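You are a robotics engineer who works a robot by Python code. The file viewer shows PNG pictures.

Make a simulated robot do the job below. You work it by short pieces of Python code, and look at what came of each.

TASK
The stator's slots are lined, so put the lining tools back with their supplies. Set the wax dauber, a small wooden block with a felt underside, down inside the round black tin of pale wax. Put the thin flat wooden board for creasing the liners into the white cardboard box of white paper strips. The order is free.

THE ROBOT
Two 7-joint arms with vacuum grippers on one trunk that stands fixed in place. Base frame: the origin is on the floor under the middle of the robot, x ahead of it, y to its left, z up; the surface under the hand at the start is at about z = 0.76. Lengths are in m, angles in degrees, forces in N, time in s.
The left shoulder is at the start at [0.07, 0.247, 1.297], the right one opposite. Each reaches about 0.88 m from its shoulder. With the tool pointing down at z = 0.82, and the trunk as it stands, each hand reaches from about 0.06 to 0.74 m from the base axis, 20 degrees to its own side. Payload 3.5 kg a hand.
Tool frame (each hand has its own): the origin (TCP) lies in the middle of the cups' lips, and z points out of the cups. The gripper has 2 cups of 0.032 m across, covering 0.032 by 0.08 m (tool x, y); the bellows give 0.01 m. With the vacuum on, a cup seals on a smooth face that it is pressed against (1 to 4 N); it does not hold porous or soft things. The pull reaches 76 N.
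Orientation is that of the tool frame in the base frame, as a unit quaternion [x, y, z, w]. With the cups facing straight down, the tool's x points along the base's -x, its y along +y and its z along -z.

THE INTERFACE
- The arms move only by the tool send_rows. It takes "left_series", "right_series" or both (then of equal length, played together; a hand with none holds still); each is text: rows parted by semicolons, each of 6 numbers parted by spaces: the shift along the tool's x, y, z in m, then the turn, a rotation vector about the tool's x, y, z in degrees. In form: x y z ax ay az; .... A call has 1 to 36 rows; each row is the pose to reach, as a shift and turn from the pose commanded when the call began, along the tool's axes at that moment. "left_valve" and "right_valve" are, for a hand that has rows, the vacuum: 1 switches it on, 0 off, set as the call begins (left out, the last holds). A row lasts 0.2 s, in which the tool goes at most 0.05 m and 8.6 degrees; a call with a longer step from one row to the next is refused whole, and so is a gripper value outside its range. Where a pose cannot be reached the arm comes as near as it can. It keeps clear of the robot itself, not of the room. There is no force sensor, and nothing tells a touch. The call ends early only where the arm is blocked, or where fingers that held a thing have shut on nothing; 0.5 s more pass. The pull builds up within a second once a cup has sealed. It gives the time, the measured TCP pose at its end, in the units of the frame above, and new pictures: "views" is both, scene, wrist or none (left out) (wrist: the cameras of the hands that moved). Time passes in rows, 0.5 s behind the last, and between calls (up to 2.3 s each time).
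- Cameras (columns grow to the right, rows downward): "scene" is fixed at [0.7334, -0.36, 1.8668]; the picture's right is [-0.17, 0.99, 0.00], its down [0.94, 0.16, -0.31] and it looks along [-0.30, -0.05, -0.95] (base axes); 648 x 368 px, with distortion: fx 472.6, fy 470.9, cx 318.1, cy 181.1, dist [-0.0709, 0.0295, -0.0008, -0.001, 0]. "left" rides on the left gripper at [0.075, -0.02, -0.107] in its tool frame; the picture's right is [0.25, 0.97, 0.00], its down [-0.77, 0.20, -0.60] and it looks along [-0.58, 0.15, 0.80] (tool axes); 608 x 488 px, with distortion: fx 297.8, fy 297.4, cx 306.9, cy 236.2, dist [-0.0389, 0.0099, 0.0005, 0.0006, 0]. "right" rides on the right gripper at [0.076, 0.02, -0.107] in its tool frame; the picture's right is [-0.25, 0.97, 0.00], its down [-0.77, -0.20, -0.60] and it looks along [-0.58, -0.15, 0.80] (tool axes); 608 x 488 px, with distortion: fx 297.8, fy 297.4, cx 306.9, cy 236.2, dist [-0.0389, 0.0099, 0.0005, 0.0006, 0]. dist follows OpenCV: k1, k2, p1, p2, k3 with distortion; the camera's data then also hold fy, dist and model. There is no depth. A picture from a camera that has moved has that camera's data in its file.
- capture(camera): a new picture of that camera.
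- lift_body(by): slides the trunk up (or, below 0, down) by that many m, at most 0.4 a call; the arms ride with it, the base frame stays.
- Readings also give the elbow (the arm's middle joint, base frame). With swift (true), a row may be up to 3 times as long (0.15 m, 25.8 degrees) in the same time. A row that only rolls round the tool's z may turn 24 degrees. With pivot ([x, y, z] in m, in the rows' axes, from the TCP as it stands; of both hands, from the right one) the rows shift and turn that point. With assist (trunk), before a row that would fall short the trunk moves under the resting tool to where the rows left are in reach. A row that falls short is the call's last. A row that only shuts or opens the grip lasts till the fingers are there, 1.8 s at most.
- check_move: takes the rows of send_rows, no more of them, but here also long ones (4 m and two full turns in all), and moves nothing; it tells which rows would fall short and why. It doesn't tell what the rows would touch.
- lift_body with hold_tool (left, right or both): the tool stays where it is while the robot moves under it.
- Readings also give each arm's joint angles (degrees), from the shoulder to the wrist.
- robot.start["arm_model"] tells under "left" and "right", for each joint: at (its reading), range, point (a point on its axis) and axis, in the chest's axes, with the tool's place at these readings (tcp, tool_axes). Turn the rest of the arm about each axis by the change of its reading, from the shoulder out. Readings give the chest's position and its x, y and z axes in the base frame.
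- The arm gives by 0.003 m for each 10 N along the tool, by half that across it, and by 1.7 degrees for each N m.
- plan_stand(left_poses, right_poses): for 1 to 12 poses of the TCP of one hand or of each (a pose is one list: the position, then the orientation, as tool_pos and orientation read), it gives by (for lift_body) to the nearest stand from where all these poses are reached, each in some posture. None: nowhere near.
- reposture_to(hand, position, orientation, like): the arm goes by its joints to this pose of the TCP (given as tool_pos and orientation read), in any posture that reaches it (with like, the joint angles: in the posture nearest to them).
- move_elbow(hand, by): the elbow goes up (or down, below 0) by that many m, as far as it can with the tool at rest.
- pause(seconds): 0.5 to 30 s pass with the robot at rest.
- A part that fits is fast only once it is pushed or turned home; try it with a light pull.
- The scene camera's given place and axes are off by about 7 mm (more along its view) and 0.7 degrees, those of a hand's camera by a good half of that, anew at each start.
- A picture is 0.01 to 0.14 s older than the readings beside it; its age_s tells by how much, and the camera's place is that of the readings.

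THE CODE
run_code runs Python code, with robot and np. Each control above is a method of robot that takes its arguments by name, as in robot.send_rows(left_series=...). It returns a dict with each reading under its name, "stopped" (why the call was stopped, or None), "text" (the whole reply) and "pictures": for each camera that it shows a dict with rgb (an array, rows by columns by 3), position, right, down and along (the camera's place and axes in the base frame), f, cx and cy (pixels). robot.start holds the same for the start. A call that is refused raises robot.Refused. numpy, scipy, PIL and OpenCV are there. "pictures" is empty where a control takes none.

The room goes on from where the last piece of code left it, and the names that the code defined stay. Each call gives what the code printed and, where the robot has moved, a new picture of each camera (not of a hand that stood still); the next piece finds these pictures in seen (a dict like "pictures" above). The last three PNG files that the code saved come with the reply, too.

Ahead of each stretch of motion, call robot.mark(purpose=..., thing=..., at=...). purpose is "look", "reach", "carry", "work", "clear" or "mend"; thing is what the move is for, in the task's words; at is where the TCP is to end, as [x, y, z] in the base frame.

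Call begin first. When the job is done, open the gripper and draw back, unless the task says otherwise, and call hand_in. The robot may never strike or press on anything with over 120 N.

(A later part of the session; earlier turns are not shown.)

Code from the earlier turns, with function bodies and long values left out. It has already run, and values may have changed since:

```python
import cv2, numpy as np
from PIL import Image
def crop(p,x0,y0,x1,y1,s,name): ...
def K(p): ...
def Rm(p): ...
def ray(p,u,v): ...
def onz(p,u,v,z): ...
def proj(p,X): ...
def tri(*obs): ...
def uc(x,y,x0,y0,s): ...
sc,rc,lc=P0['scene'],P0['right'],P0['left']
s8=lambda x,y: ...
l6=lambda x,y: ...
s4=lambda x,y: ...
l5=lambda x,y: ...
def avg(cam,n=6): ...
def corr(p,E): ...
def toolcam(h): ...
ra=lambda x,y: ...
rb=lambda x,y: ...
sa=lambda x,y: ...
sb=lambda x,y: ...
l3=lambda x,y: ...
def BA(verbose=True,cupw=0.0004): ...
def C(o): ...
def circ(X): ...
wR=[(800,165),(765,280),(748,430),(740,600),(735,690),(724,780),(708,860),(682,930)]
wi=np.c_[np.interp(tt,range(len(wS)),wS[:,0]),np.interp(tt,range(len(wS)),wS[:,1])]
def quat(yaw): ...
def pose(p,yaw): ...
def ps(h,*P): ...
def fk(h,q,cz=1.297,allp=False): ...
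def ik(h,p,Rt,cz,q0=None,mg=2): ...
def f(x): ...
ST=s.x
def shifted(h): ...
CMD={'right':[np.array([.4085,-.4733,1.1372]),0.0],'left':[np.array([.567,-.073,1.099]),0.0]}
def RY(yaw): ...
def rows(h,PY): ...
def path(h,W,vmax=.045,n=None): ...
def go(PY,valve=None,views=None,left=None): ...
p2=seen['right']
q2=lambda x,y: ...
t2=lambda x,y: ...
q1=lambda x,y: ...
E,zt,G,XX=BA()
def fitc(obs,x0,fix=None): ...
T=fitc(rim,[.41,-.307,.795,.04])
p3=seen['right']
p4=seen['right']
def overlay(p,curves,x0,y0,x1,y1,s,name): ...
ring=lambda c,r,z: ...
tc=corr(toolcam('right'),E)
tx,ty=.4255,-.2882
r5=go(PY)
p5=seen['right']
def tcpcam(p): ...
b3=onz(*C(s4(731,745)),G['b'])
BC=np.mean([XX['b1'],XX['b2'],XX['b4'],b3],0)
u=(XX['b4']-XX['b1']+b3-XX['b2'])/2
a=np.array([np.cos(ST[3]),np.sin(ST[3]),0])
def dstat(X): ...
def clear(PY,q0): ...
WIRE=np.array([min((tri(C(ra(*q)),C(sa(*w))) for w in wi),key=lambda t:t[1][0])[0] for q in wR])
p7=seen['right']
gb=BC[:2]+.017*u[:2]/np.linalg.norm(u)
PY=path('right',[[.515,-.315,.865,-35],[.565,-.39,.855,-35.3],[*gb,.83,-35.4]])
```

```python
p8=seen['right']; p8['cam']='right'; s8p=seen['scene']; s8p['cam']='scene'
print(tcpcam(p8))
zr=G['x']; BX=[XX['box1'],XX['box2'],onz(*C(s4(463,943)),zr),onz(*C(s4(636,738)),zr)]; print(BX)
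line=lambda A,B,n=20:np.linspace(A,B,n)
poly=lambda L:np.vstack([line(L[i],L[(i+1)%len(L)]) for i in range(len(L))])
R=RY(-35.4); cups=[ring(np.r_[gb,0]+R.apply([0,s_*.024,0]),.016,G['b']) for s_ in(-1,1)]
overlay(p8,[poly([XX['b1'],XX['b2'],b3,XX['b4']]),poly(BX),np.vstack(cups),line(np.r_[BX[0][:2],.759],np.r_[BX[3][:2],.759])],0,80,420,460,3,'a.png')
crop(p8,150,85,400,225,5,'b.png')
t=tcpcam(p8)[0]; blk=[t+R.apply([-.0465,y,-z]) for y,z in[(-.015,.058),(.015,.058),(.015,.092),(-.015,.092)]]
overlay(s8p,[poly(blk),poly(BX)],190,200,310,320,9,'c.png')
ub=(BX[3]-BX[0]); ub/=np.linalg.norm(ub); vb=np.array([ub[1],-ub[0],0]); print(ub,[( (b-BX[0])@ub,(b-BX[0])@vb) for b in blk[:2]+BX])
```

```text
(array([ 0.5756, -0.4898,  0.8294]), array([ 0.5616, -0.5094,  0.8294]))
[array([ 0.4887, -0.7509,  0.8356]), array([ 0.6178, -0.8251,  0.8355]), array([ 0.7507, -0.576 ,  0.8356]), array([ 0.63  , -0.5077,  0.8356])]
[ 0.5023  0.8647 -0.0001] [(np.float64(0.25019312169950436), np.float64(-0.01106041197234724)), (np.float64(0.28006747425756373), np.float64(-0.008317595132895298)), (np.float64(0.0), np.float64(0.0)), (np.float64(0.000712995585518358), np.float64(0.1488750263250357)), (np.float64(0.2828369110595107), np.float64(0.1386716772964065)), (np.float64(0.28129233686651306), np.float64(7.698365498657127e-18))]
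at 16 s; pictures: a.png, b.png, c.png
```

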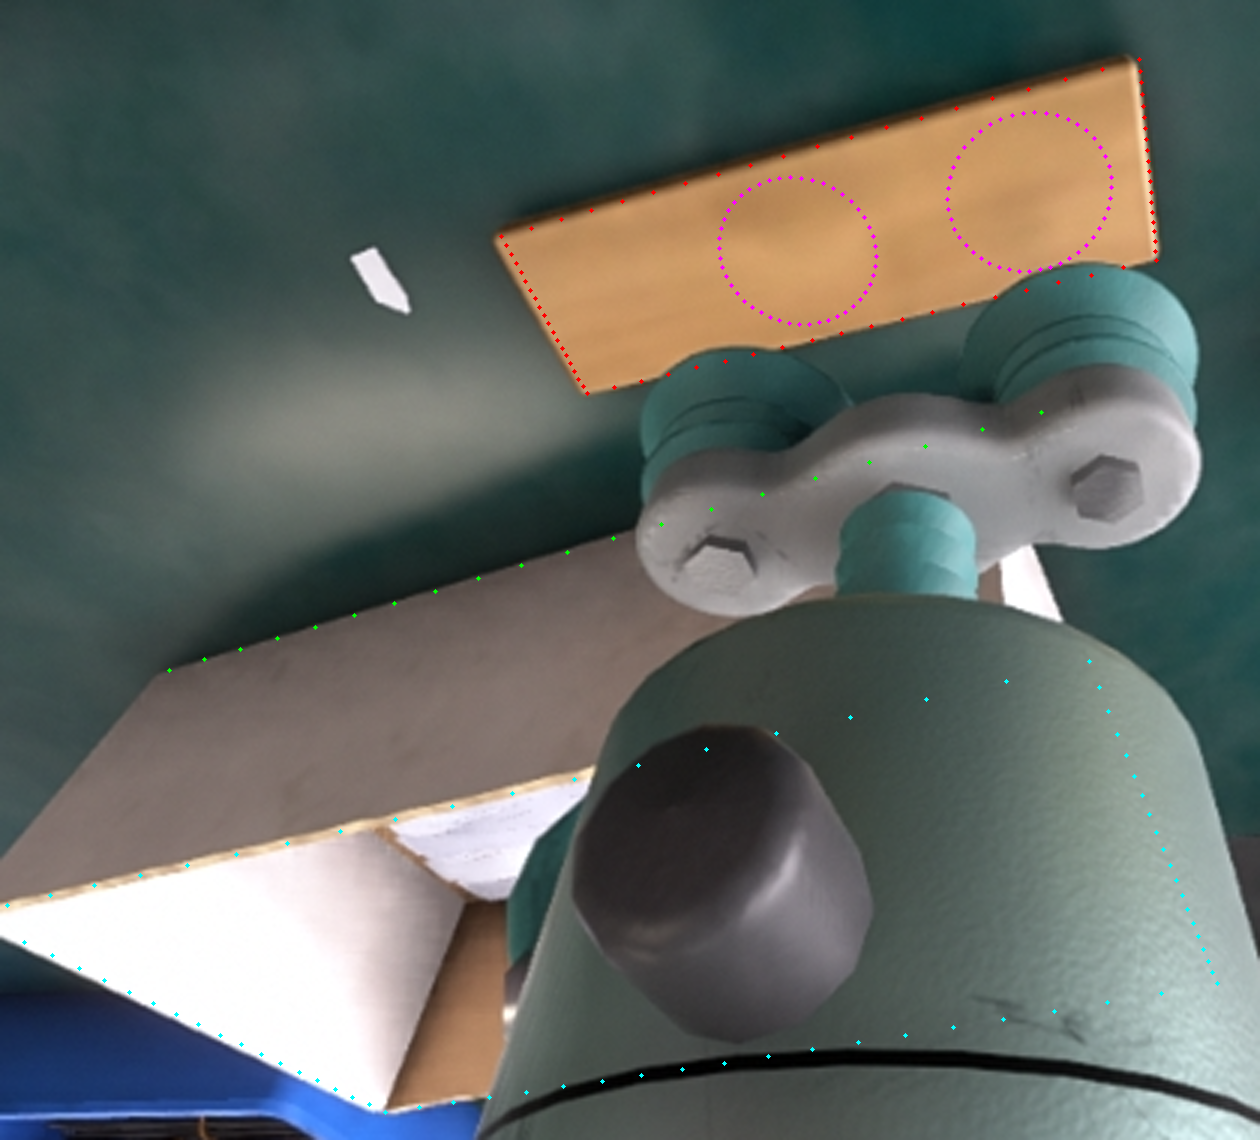

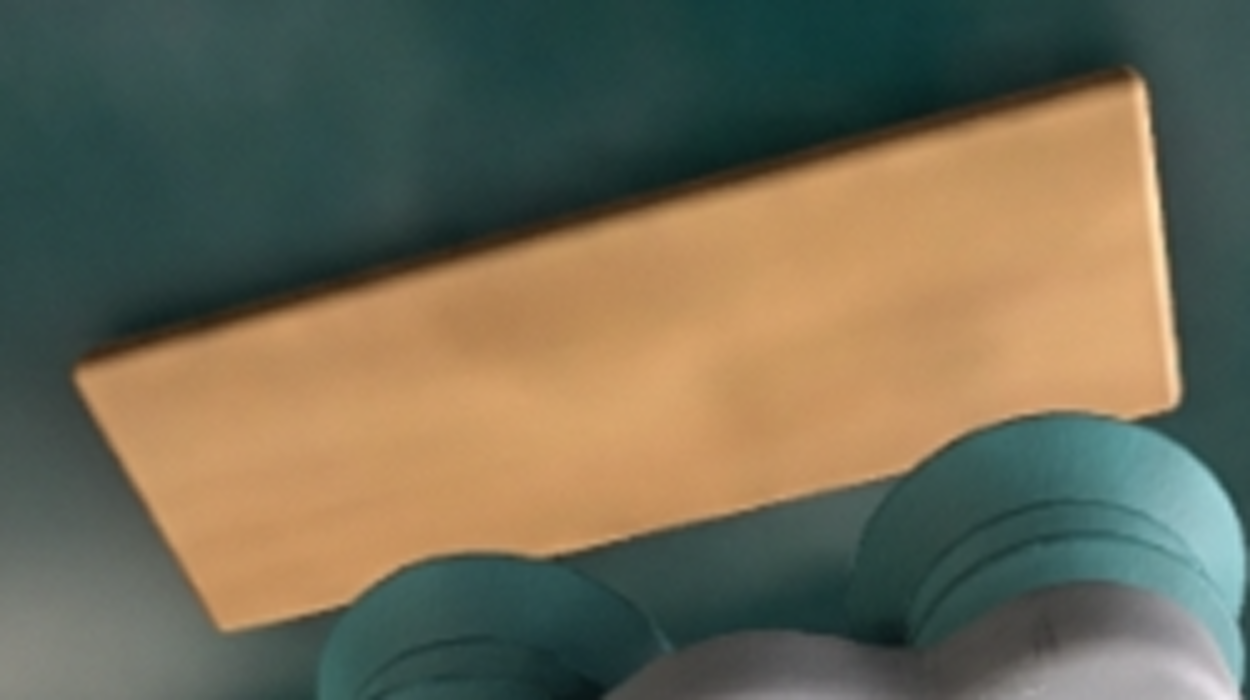

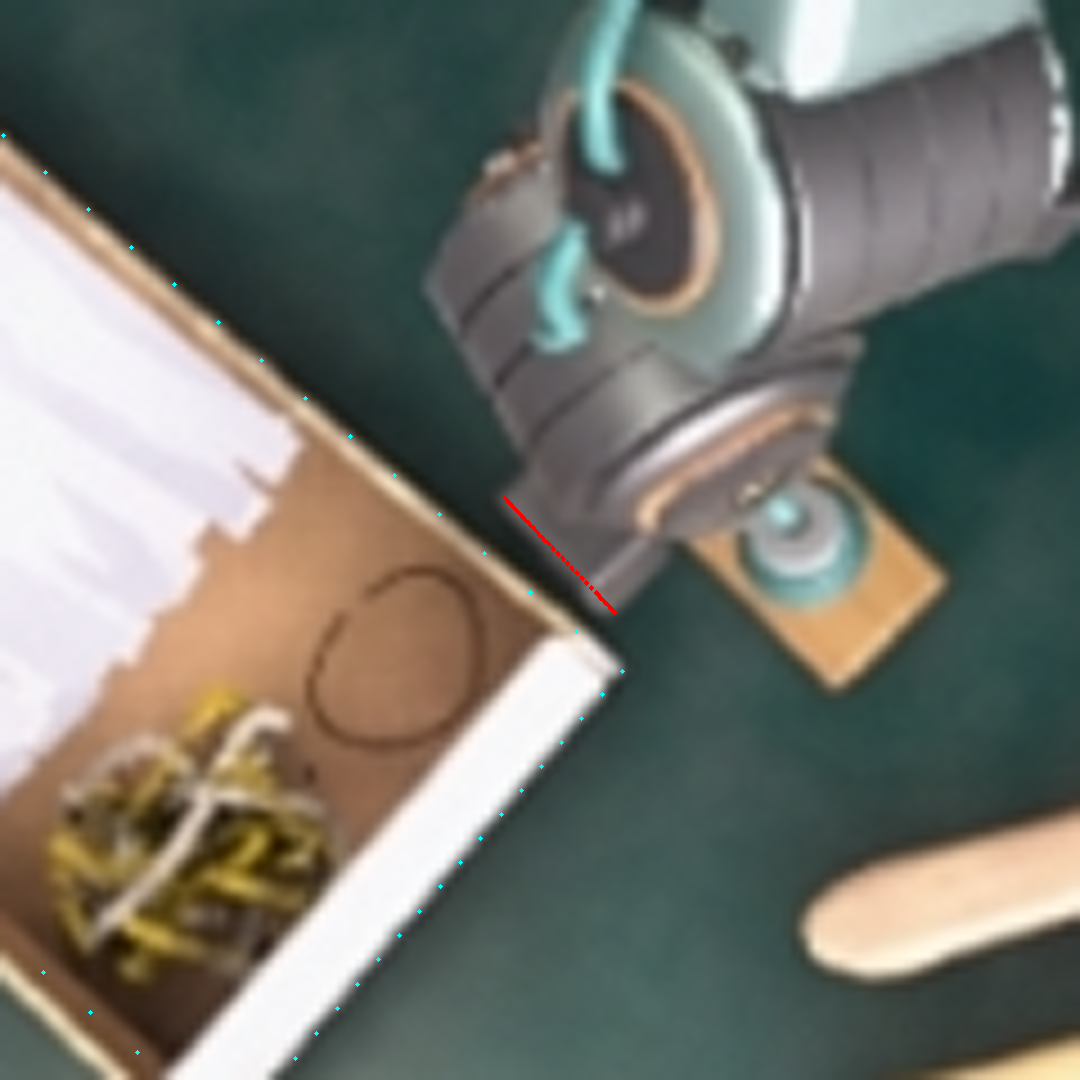

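```python
gp=np.r_[gb,0]+R.apply([.0016,-.002,0]); gp[2]=.7635
robot.mark(purpose='reach',thing='creasing board',at=gp.tolist())
r9=go(path('right',[[gp[0],gp[1],.805,-35.4],[*gp,-35.4]],n=6),valve=1)
```

```text
t: 17.8
left_tool_pos: [0.5654, 0.0692, 0.9184]
left_orientation: [0.001, 1.0, 0.0, 0.0]
left_joint angles: [129.3, -3.4, 31.8, 89.8, 29.1, -39.5, 4.3]
left_elbow: [0.3626, 0.2085, 1.3227]
right_tool_pos: [0.5727, -0.4897, 0.7689]
right_orientation: [0.305, 0.952, -0.004, 0.001]
right_joint angles: [110.7, 37.1, 17.5, 73.7, 34.5, -30.0, -13.2]
right_elbow: [0.3531, -0.4551, 1.1905]
right joints allow a turn about the tool's z of: [210.0, -240.0]
trunk travel left (down, up): [-0.613, 0.227]
chest position: [0.0, 0.0006, 1.116]
chest axes: [[1.0, -0.0003, 0.0009], [0.0003, 1.0, -0.0009], [-0.0009, 0.0009, 1.0]]
stopped None cmd [array([ 0.5723, -0.4901,  0.7635]), np.float64(-35.4)]
at 18 s; pictures: scene, right
```

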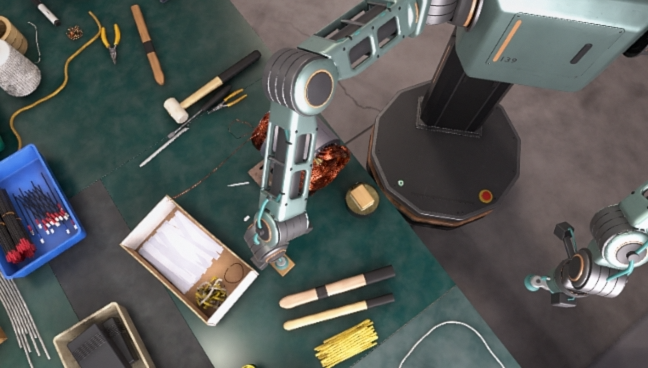

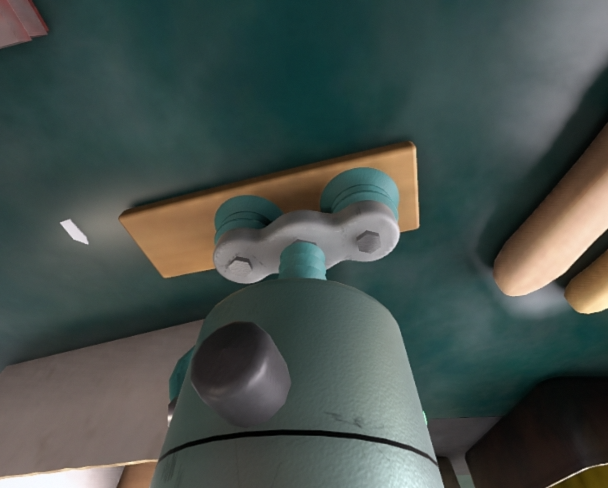

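```python
p9=seen['right']; p9['cam']='right'; print(tcpcam(p9))
pl=BX[0]+.133*ub+.046*vb; print(pl)
W=[[gp[0],gp[1],.83,-35.4],[.576,-.515,.872,-34.5],[.592,-.635,.872,-30.5],[pl[0],pl[1],.84,-30.2],[pl[0],pl[1],.776,-30.2]]
PY=path('right',W); clear(PY,r9['right_joint angles']); print(robot.check_move(right_series=rows('right',PY))['text'])
```

```text
(array([ 0.5718, -0.4892,  0.7672]), array([ 0.5578, -0.5087,  0.7674]))
[ 0.5953 -0.659   0.8356]
[  0.572  -0.49    0.776 -35.4  ] 0.0 stator 0.030 (4) wire 0.119 (7) [112.2  37.5  17.2  74.6  34.9 -30.4 -13.5]
[  0.572  -0.49    0.798 -35.4  ] 0.0 stator 0.034 (4) wire 0.122 (7) [115.4  37.6  16.5  76.   36.5 -31.4 -13.9]
[  0.572  -0.49    0.825 -35.4  ] 0.0 stator 0.044 (4) wire 0.128 (7) [119.2  37.5  15.7  77.4  38.4 -32.9 -14.4]
[  0.574  -0.501   0.86  -35.006] 0.0 stator 0.065 (4) wire 0.131 (3) [123.4  37.2  13.7  76.7  40.4 -36.5 -16.8]
[  0.578  -0.527   0.872 -34.051] 0.0 stator 0.081 (4) wire 0.118 (3) [123.4  37.2  11.2  72.2  39.9 -40.4 -20.8]
[  0.583  -0.567   0.872 -32.557] 0.0 stator 0.102 (4) wire 0.093 (3) [120.3  37.2   8.1  63.9  37.5 -45.9 -25.8]
[  0.589  -0.611   0.872 -31.095] 0.0 stator 0.128 (4) wire 0.068 (3) [115.2  37.2   4.8  52.9  33.7 -53.3 -29.7]
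[  0.593  -0.642   0.869 -30.396] 0.0 stator 0.147 (4) wire 0.057 (3) [109.3  37.3   2.8  42.3  29.5 -60.1 -30.7]
[  0.595  -0.659   0.838 -30.2  ] 0.0 stator 0.129 (10) wire 0.040 (4) [100.7  37.9   4.2  33.2  24.5 -63.3 -28.8]
[  0.595  -0.659   0.811 -30.2  ] 0.0 stator 0.108 (10) wire 0.043 (7) [ 96.3  38.    6.3  30.5  22.5 -62.7 -27.3]
[  0.595  -0.659   0.789 -30.2  ] 0.0 stator 0.088 (10) wire 0.035 (7) [ 92.   37.9   7.9  27.2  20.3 -62.9 -25.7]
[  0.595  -0.659   0.776 -30.2  ] 0.0 stator 0.075 (10) wire 0.032 (7) [ 89.   37.7   8.8  24.6  18.6 -63.4 -24.4]
every row is in reach
at 18 s; pictures: scene
```

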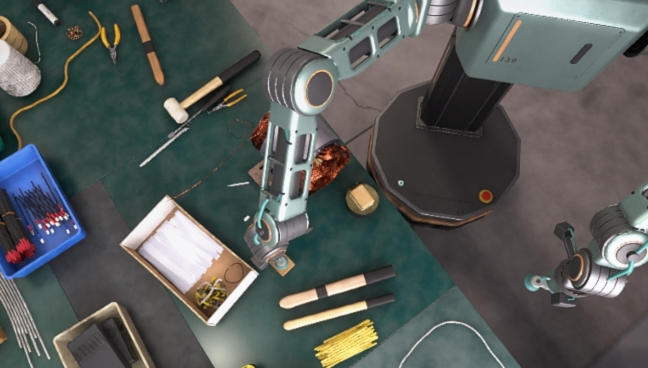

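```python
robot.mark(purpose='carry',thing='creasing board',at=[float(pl[0]),float(pl[1]),.778])
r10=go(path('right',[[gp[0],gp[1],.83,-35.4],[.576,-.515,.872,-34.5],[.590,-.62,.873,-30.8],[pl[0],pl[1],.858,-30.2]],vmax=.04))
p10=r10.get('pictures')
```

```text
t: 20.2
left_tool_pos: [0.5671, 0.0694, 0.919]
left_orientation: [0.001, 1.0, 0.0, 0.0]
left_joint angles: [129.4, -3.4, 31.8, 89.7, 29.1, -39.6, 4.3]
left_elbow: [0.3626, 0.2085, 1.3227]
right_tool_pos: [0.5949, -0.6595, 0.858]
right_orientation: [0.259, 0.966, 0.001, -0.001]
right_joint angles: [104.0, 37.7, 2.7, 34.7, 26.0, -64.3, -30.0]
right_elbow: [0.3507, -0.4618, 1.1546]
right joints allow a turn about the tool's z of: [220.0, -200.0]
trunk travel left (down, up): [-0.613, 0.227]
chest position: [-0.0006, -0.0004, 1.1165]
chest axes: [[1.0, 0.0, -0.0001], [0.0, 1.0, -0.0001], [0.0001, 0.0001, 1.0]]
stopped None cmd [array([ 0.5953, -0.659 ,  0.858 ]), np.float64(-30.2)]
at 20 s; pictures: scene, right
```

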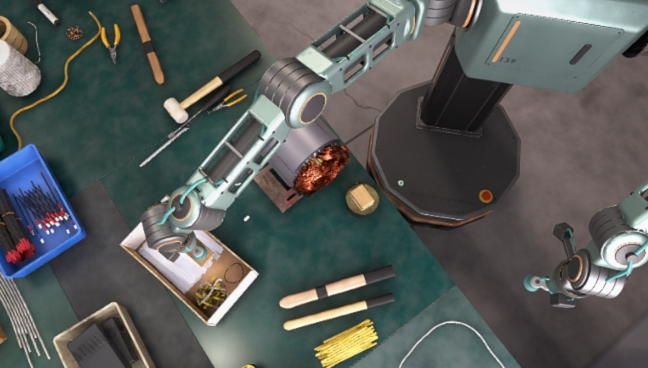

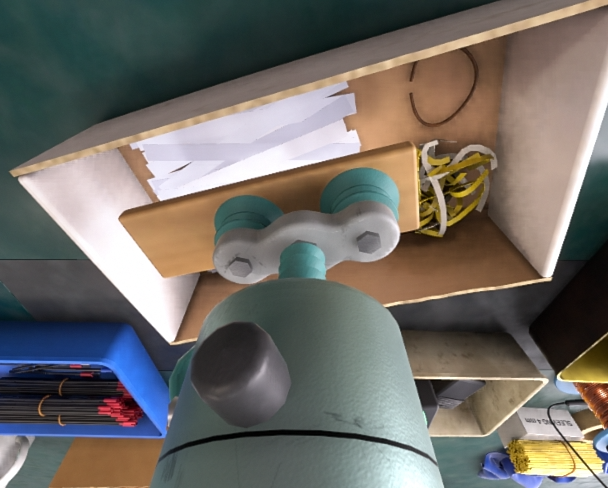

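```python
p10=seen['right']; p10['cam']='right'; print(tcpcam(p10))
bt=[onz(tc,*q,.001) for q in [(118,217),(164,278),(420,228),(416,145)]]; print(bt)
R=RY(-30.2); foot=[np.r_[(pl+R.apply(b))[:2],.768] for b in bt]; print([((b-BX[0])@ub,(b-BX[0])@vb) for b in foot])
overlay(p10,[poly(foot),poly(BX)],90,30,510,260,3.4,'a.png')
crop(sc,125,195,265,325,9,'b.png'); crop(p10,290,40,500,180,6,'c.png')
```

```text
(array([ 0.595 , -0.6594,  0.8576]), array([ 0.583 , -0.6802,  0.8575]))
[array([ 0.0192, -0.0796,  0.001 ]), array([-0.0201, -0.0801,  0.001 ]), array([-0.0208,  0.0491,  0.001 ]), array([0.0188, 0.0488, 0.001 ])]
[(np.float64(0.053439640877895656), np.float64(0.026742128580935533)), (np.float64(0.05290174472094392), np.float64(0.06602938471411077)), (np.float64(0.18204912841493084), np.float64(0.06687676456996057)), (np.float64(0.18186596758810192), np.float64(0.02723110791456934))]
at 20 s; pictures: a.png, b.png, c.png
```

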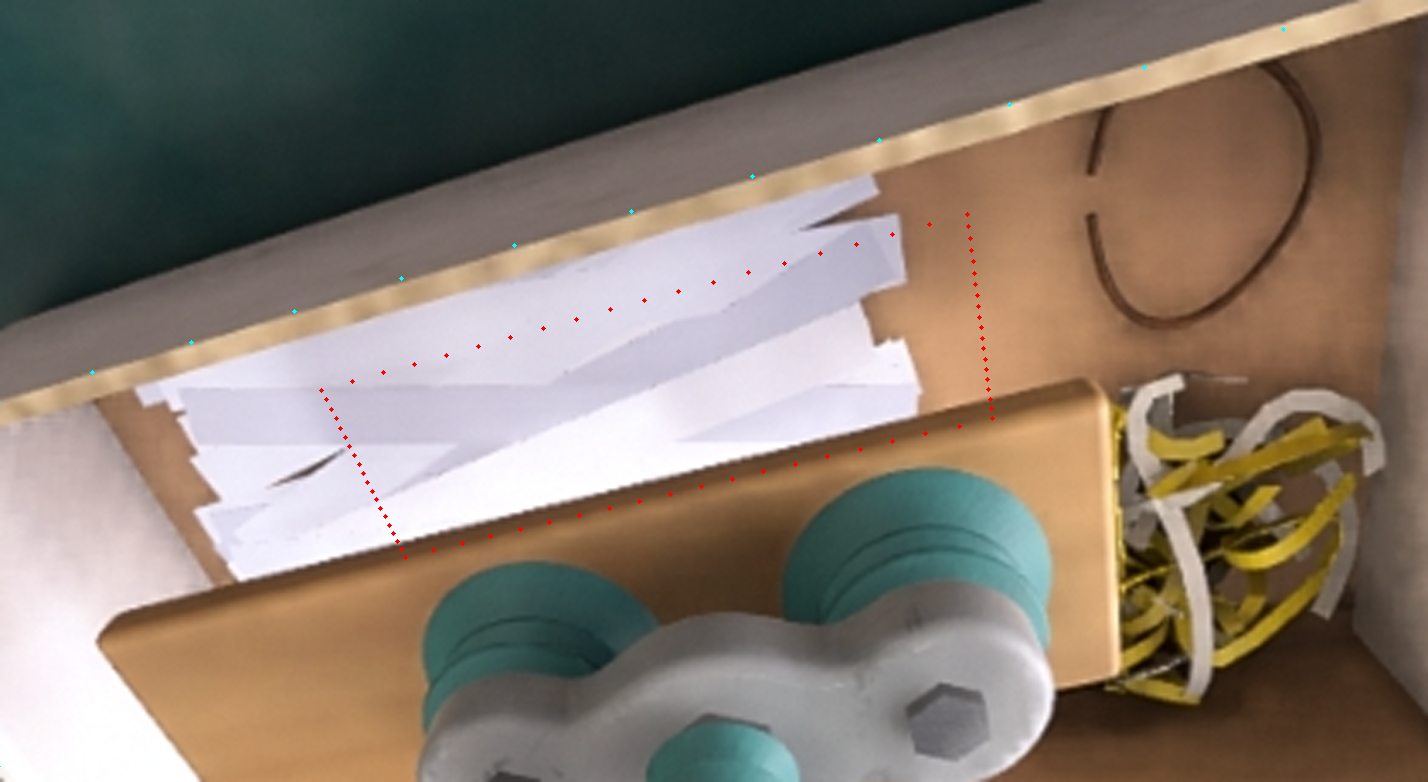

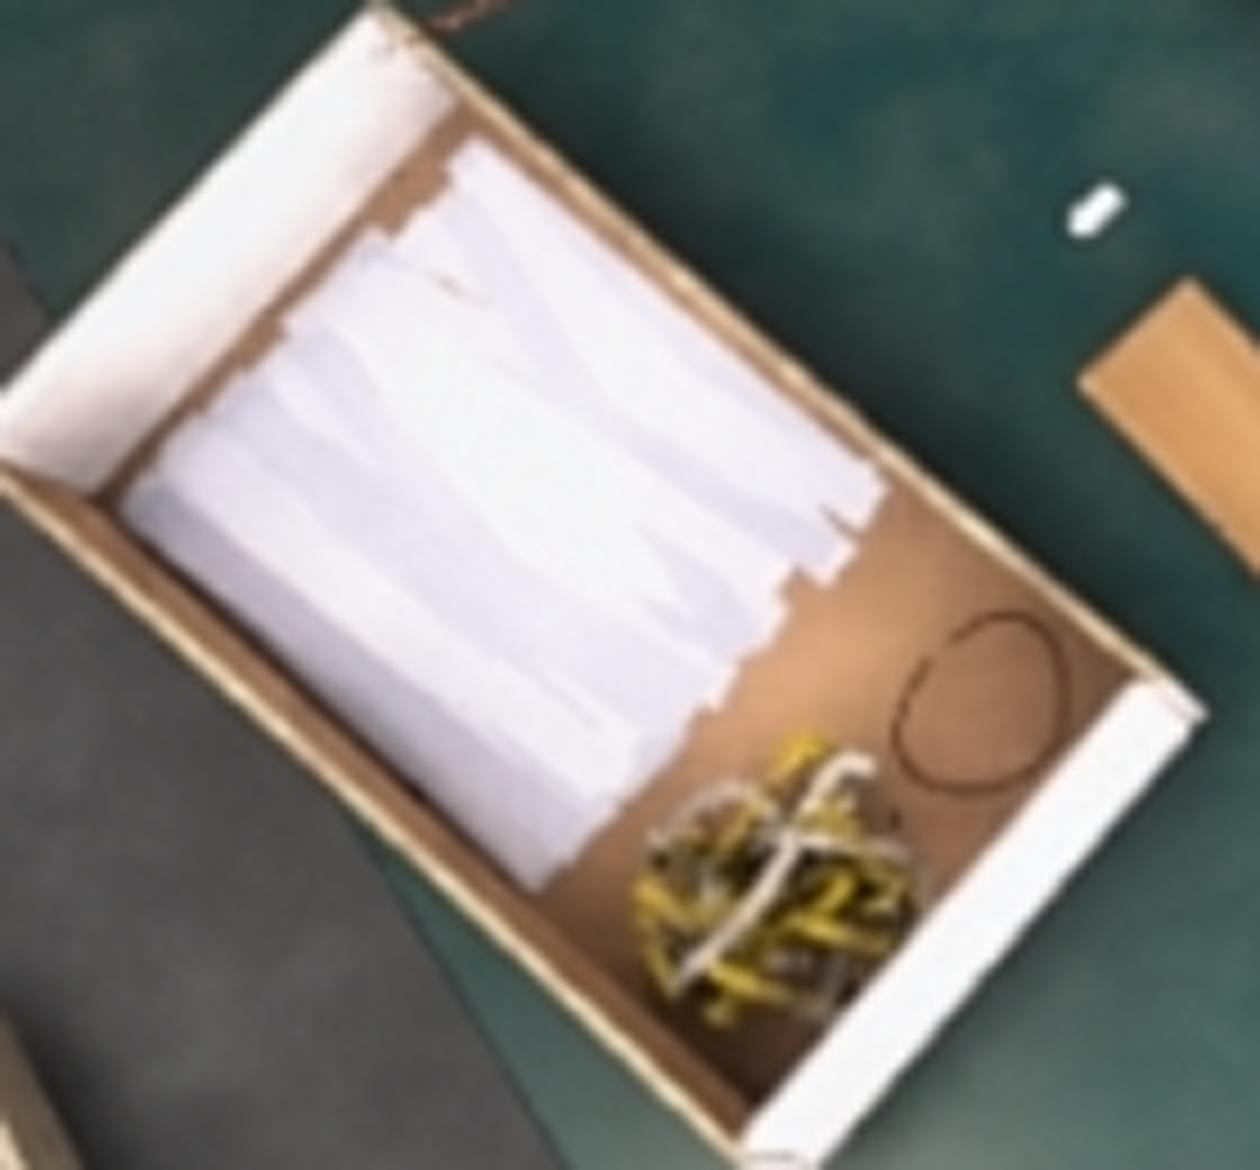

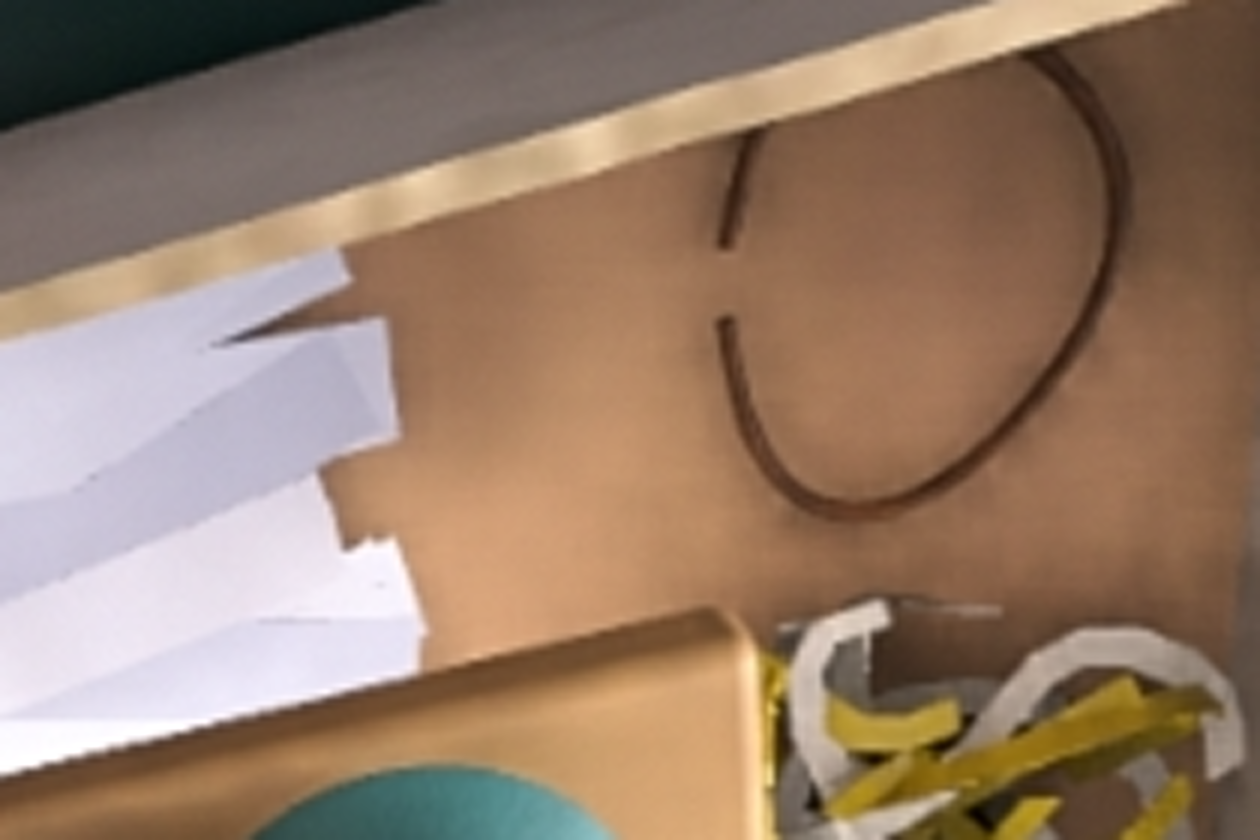

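```python
s9=lambda x,y:C((sc,*uc(x,y,125,195,9))); h6=lambda x,y:C((p10,*uc(x,y,290,40,6))); h3=lambda x,y:C((p10,*uc(x,y,90,30,3.4)))
for n,o in dict(c1=(s9(826,589),h6(400,437)),c2=(s9(860,545),h6(386,318)),c3=(s9(795,565),h6(318,468)),c4=(s9(822,503),h6(215,347)),hole=(s9(448,284),h3(312,467)),e1=(s9(372,226),h3(194,509)),e2=(s9(394,242),h3(220,499)),loop1=(s9(950,640),h6(725,247)),loop2=(s9(930,657),h6(725,318)),tang=(s9(872,768),h6(886,614))).items():
    X,e=tri(*o); print(n,X,e,round((X-BX[0])@ub,3),round((X-BX[0])@vb,3))
for q in [(805,732),(770,765),(720,785),(650,835)]:
    X=onz(*s9(*q),.775); print(round((X-BX[0])@ub,3),round((X-BX[0])@vb,3))
```

```text
c1 [ 0.6073 -0.6229  0.7602] [0.0002, 0.0002] 0.17 0.038
c2 [ 0.5953 -0.6157  0.7654] [0.0005, 0.0005] 0.17 0.024
c3 [ 0.6028 -0.6314  0.763 ] [0.0, 0.0] 0.161 0.039
c4 [ 0.5858 -0.6301  0.7599] [0.0013, 0.0013] 0.153 0.023
hole [ 0.5454 -0.7411  0.758 ] [0.001, 0.001] 0.037 0.044
e1 [ 0.5331 -0.7641  0.7634] [0.0004, 0.0004] 0.011 0.045
e2 [ 0.5363 -0.7569  0.7645] [0.0007, 0.0007] 0.019 0.044
loop1 [ 0.6151 -0.5871  0.7638] [0.0001, 0.0001] 0.205 0.027
loop2 [ 0.6204 -0.591   0.765 ] [0.0001, 0.0001] 0.204 0.034
tang [ 0.6517 -0.5963  0.7798] [0.0, 0.0] 0.216 0.063
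0.195 0.068
0.194 0.08
0.188 0.092
0.183 0.112
at 20 s; pictures: none, as the robot has not moved
```

```python
robot.mark(purpose='carry',thing='creasing board',at=[float(pl[0]),float(pl[1]),.774])
r11=go(path('right',[[pl[0]-.001,pl[1],.774,-30.2]],n=7))
```

```text
t: 21.9
left_tool_pos: [0.567, 0.0695, 0.919]
left_orientation: [0.001, 1.0, 0.0, 0.0]
left_joint angles: [129.4, -3.4, 31.8, 89.7, 29.1, -39.6, 4.3]
left_elbow: [0.3626, 0.2085, 1.3227]
right_tool_pos: [0.5937, -0.658, 0.7748]
right_orientation: [0.259, 0.966, 0.001, -0.001]
right_joint angles: [89.8, 38.0, 8.7, 26.1, 18.6, -62.7, -24.6]
right_elbow: [0.3526, -0.4607, 1.0863]
right joints allow a turn about the tool's z of: [210.0, -190.0]
trunk travel left (down, up): [-0.613, 0.227]
chest position: [-0.0007, -0.0003, 1.1165]
chest axes: [[1.0, 0.0, 0.0], [0.0, 1.0, -0.0002], [0.0, 0.0002, 1.0]]
stopped None cmd [array([ 0.5943, -0.659 ,  0.774 ]), np.float64(-30.2)]
at 22 s; pictures: scene, right
```

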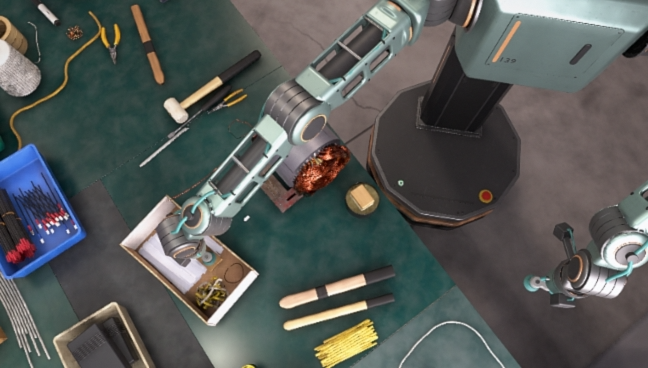

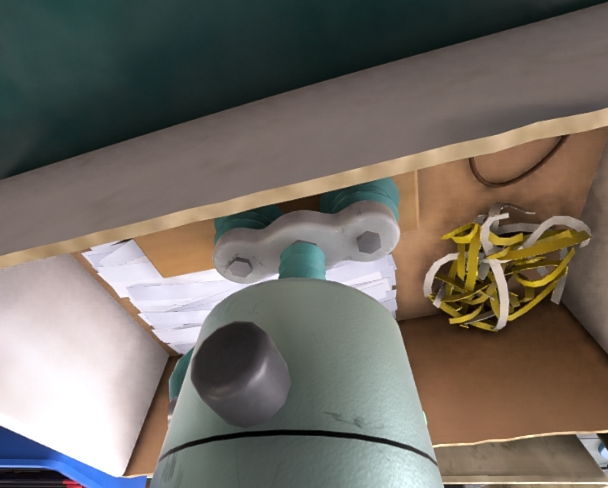

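```python
p11=seen['right']; p11['cam']='right'; print(tcpcam(p11))
crop(p11,60,150,460,370,3.5,'a.png')
```

```text
(array([ 0.5921, -0.6576,  0.7743]), array([ 0.58  , -0.6784,  0.7743]))
at 22 s; pictures: a.png
```

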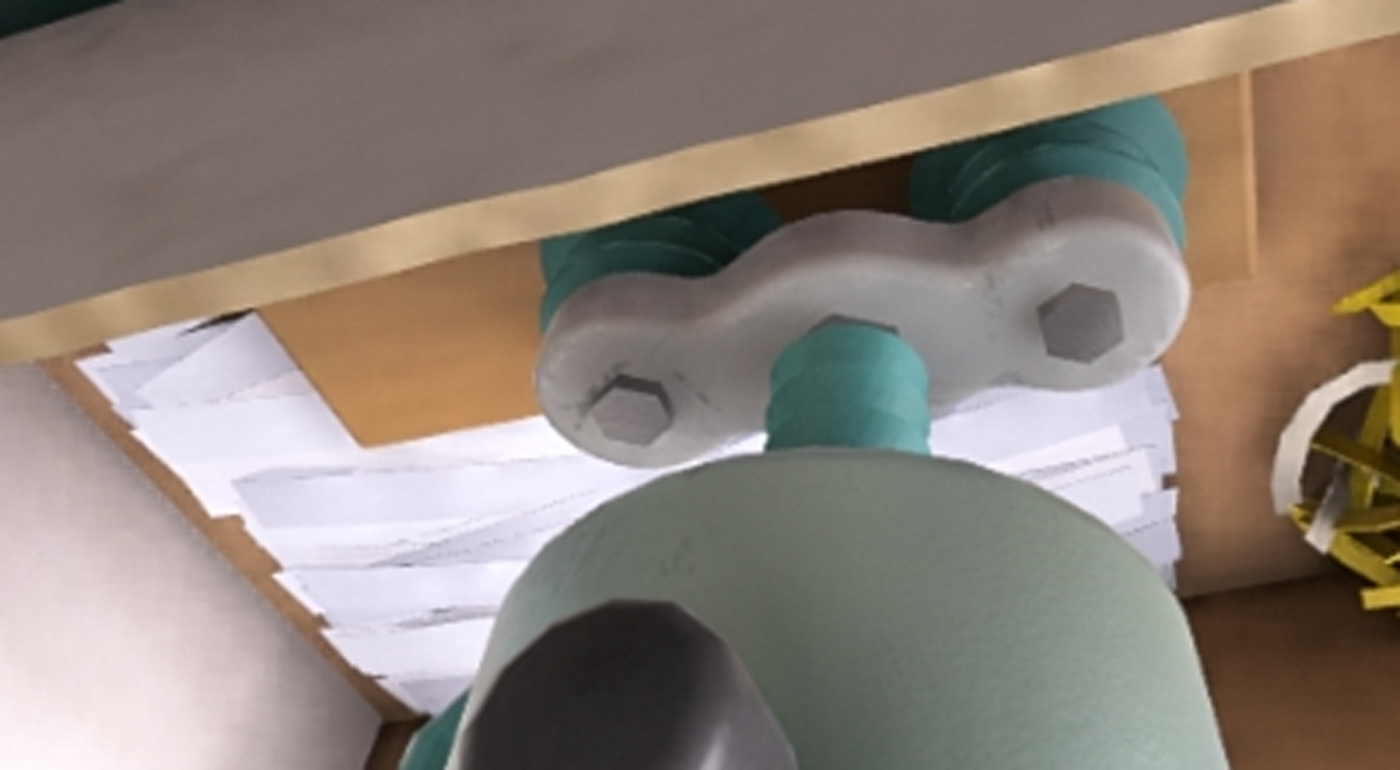

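```python
x_,y_=CMD['right'][0][:2]
W=[[x_,y_,.84,-30.2],[.588,-.62,.905,-30.2],[.575,-.55,.95,-30.2]]
PY=path('right',W); clear(PY,r11['right_joint angles']); ck=robot.check_move(right_series=rows('right',PY))['text']; print(ck)
if 'every row' in ck:
    robot.mark(purpose='clear',thing='creasing board',at=[.575,-.55,.95])
    r12=go(np.array([[x_,y_,.773,-30.2]]),valve=0)
    r13=go(path('right',W))
```

```text
[  0.594  -0.659   0.789 -30.2  ] 0.0 stator 0.090 (10) wire 0.034 (7) [ 92.5  38.1   7.6  28.2  20.  -62.4 -25.5]
[  0.594  -0.659   0.816 -30.2  ] 0.0 stator 0.113 (10) wire 0.043 (4) [ 97.7  38.2   5.5  32.   22.4 -62.3 -27.2]
[  0.594  -0.658   0.848 -30.2  ] 0.0 stator 0.139 (10) wire 0.042 (4) [103.2  37.9   3.   35.4  24.8 -63.  -28.8]
[  0.591  -0.64    0.883 -30.2  ] 0.0 stator 0.151 (4) wire 0.062 (3) [112.2  37.    1.   44.9  29.2 -60.  -30.2]
[  0.587  -0.614   0.911 -30.2  ] 0.0 stator 0.151 (4) wire 0.069 (1) [120.   35.8   0.4  53.9  33.  -56.8 -30.1]
[  0.582  -0.588   0.931 -30.2  ] 0.0 stator 0.150 (4) wire 0.073 (1) [125.8  34.8   0.7  61.3  35.8 -54.  -29.1]
[  0.578  -0.564   0.944 -30.2  ] 0.0 stator 0.147 (4) wire 0.085 (1) [129.8  34.    1.6  67.   37.8 -51.7 -27.5]
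[  0.575  -0.55    0.95  -30.2  ] 0.0 stator 0.145 (4) wire 0.092 (1) [131.8  33.6   2.3  70.1  38.8 -50.4 -26.4]
every row is in reach
t: 22.8
left_tool_pos: [0.5671, 0.0692, 0.9188]
left_orientation: [0.001, 1.0, 0.0, 0.0]
left_joint angles: [129.4, -3.4, 31.8, 89.7, 29.1, -39.6, 4.3]
left_elbow: [0.3626, 0.2085, 1.3227]
right_tool_pos: [0.5937, -0.6582, 0.7734]
right_orientation: [0.259, 0.966, 0.001, -0.001]
right_joint angles: [89.8, 37.9, 8.8, 26.2, 18.6, -62.5, -24.6]
right_elbow: [0.3538, -0.4624, 1.086]
right joints allow a turn about the tool's z of: [210.0, -190.0]
trunk travel left (down, up): [-0.613, 0.227]
chest position: [-0.0006, -0.0006, 1.1165]
chest axes: [[1.0, 0.0, -0.0001], [0.0, 1.0, 0.0], [0.0001, 0.0, 1.0]]
stopped None cmd [array([ 0.5943, -0.659 ,  0.773 ]), np.float64(-30.2)]
t: 24.9
left_tool_pos: [0.5672, 0.0691, 0.9188]
left_orientation: [0.001, 1.0, 0.0, -0.001]
left_joint angles: [129.3, -3.5, 31.7, 89.7, 29.1, -39.5, 4.3]
left_elbow: [0.3626, 0.2085, 1.3227]
right_tool_pos: [0.5762, -0.5499, 0.951]
right_orientation: [0.258, 0.966, 0.001, 0.001]
right_joint angles: [131.4, 34.7, 5.2, 69.1, 43.0, -49.7, -29.5]
right_elbow: [0.3133, -0.447, 1.2923]
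right joints allow a turn about the tool's z of: [230.0, -220.0]
trunk travel left (down, up): [-0.613, 0.227]
chest position: [-0.0005, -0.0008, 1.117]
chest axes: [[1.0, 0.0, -0.0002], [0.0, 1.0, 0.0002], [0.0002, -0.0002, 1.0]]
stopped None cmd [array([ 0.575, -0.55 ,  0.95 ]), np.float64(-30.2)]
at 25 s; pictures: scene, right
```

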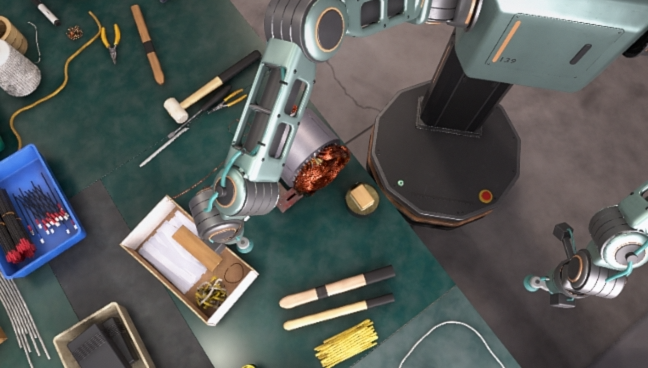

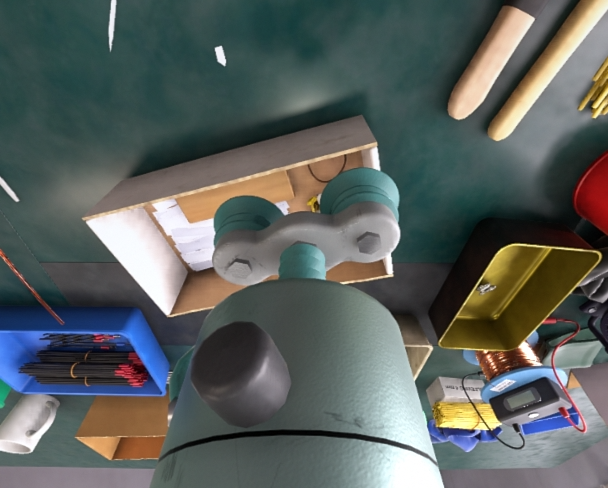

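```python
f=seen['scene']; crop(f,100,90,460,350,4,'a.png')
d=np.abs(f['rgb'].astype(int)-sc['rgb'].astype(int)).max(2)
Image.fromarray(cv2.resize(np.clip(d*3,0,255).astype(np.uint8),None,fx=2,fy=2)).save('b.png')
```

```text
at 25 s; pictures: a.png, b.png
```

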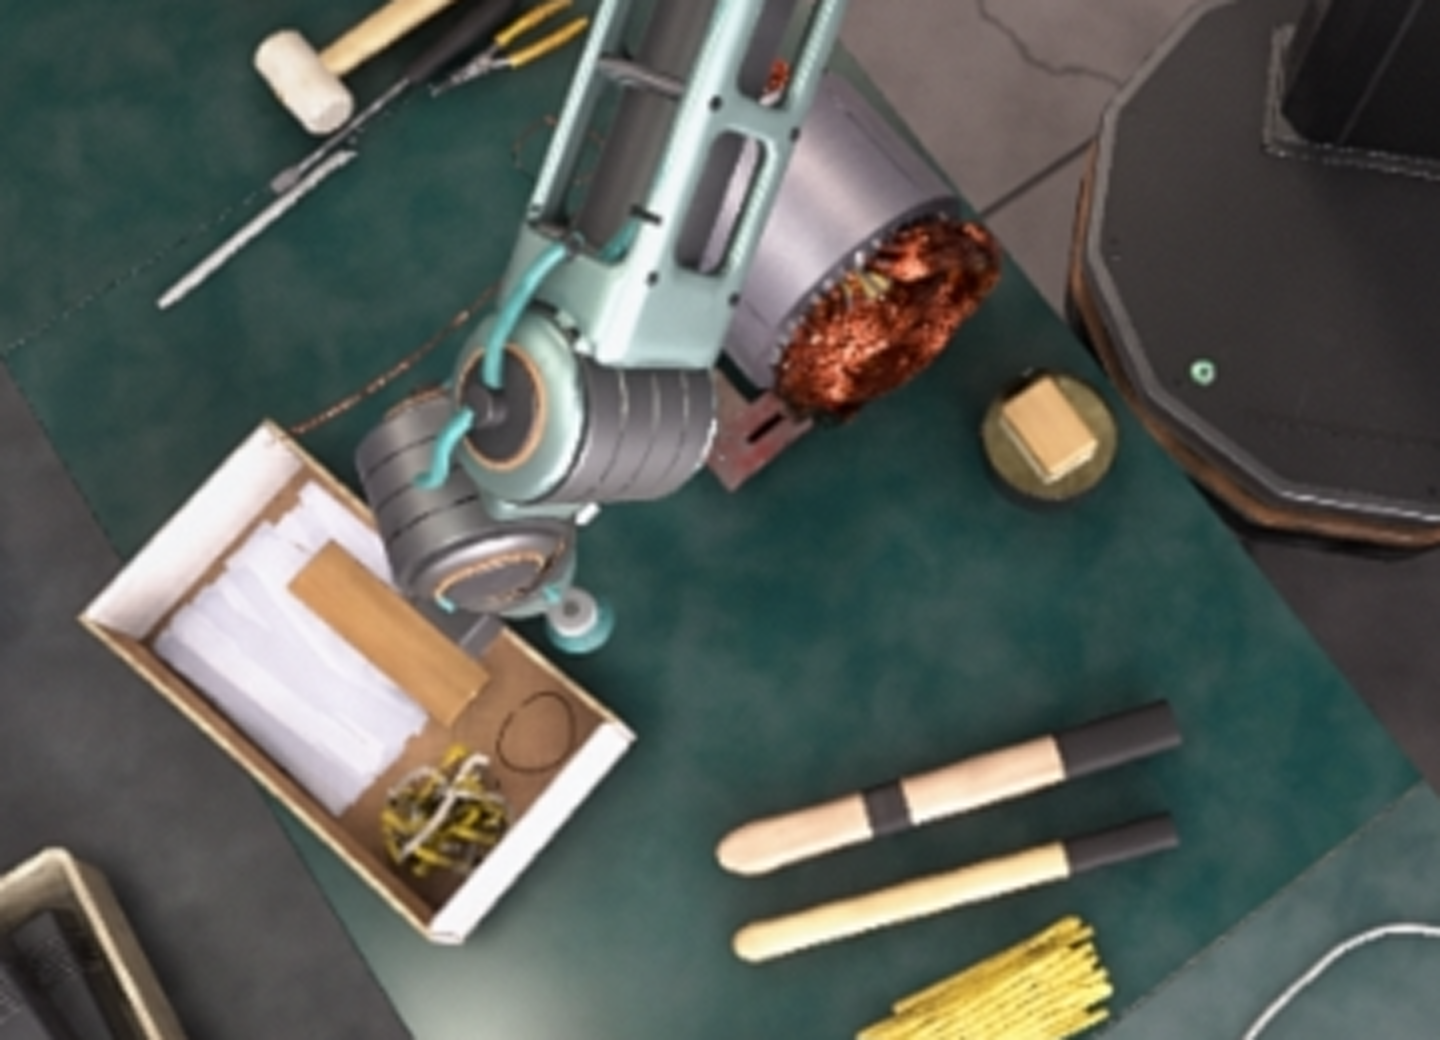

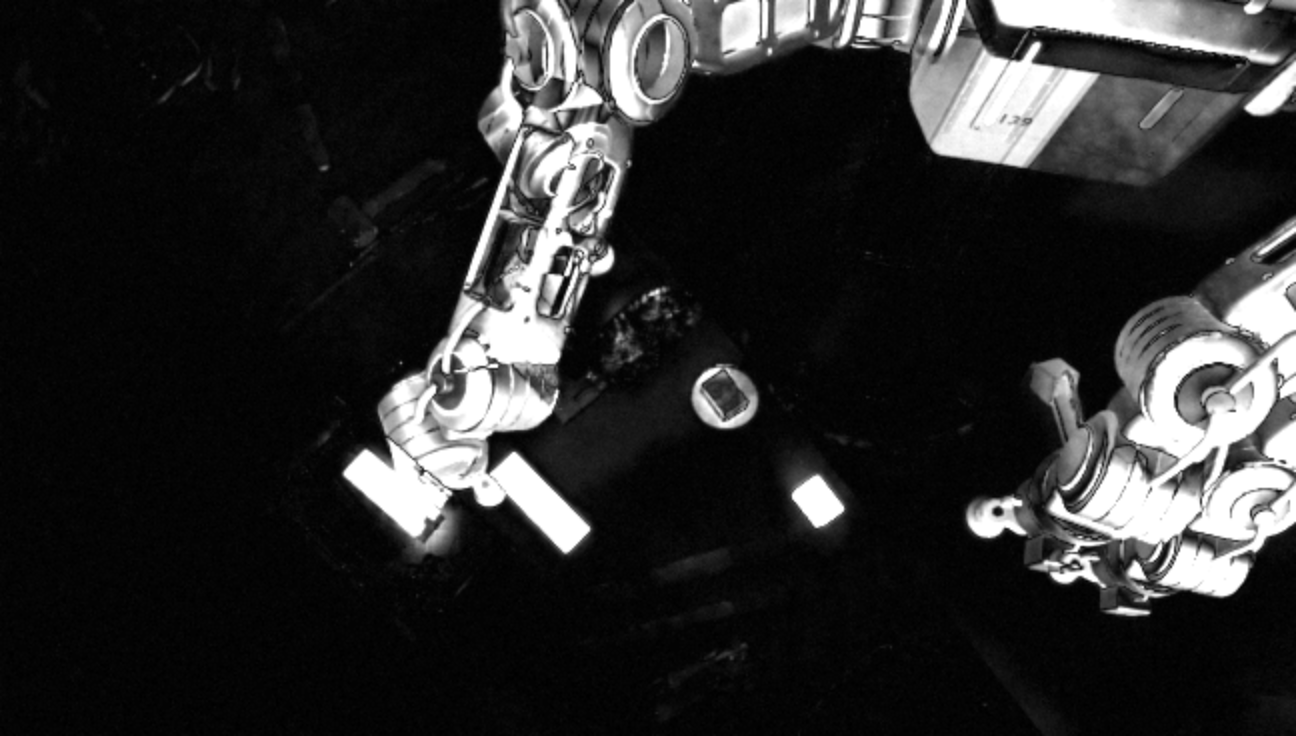

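Request:
hand_in()

```text
Handed in.
```

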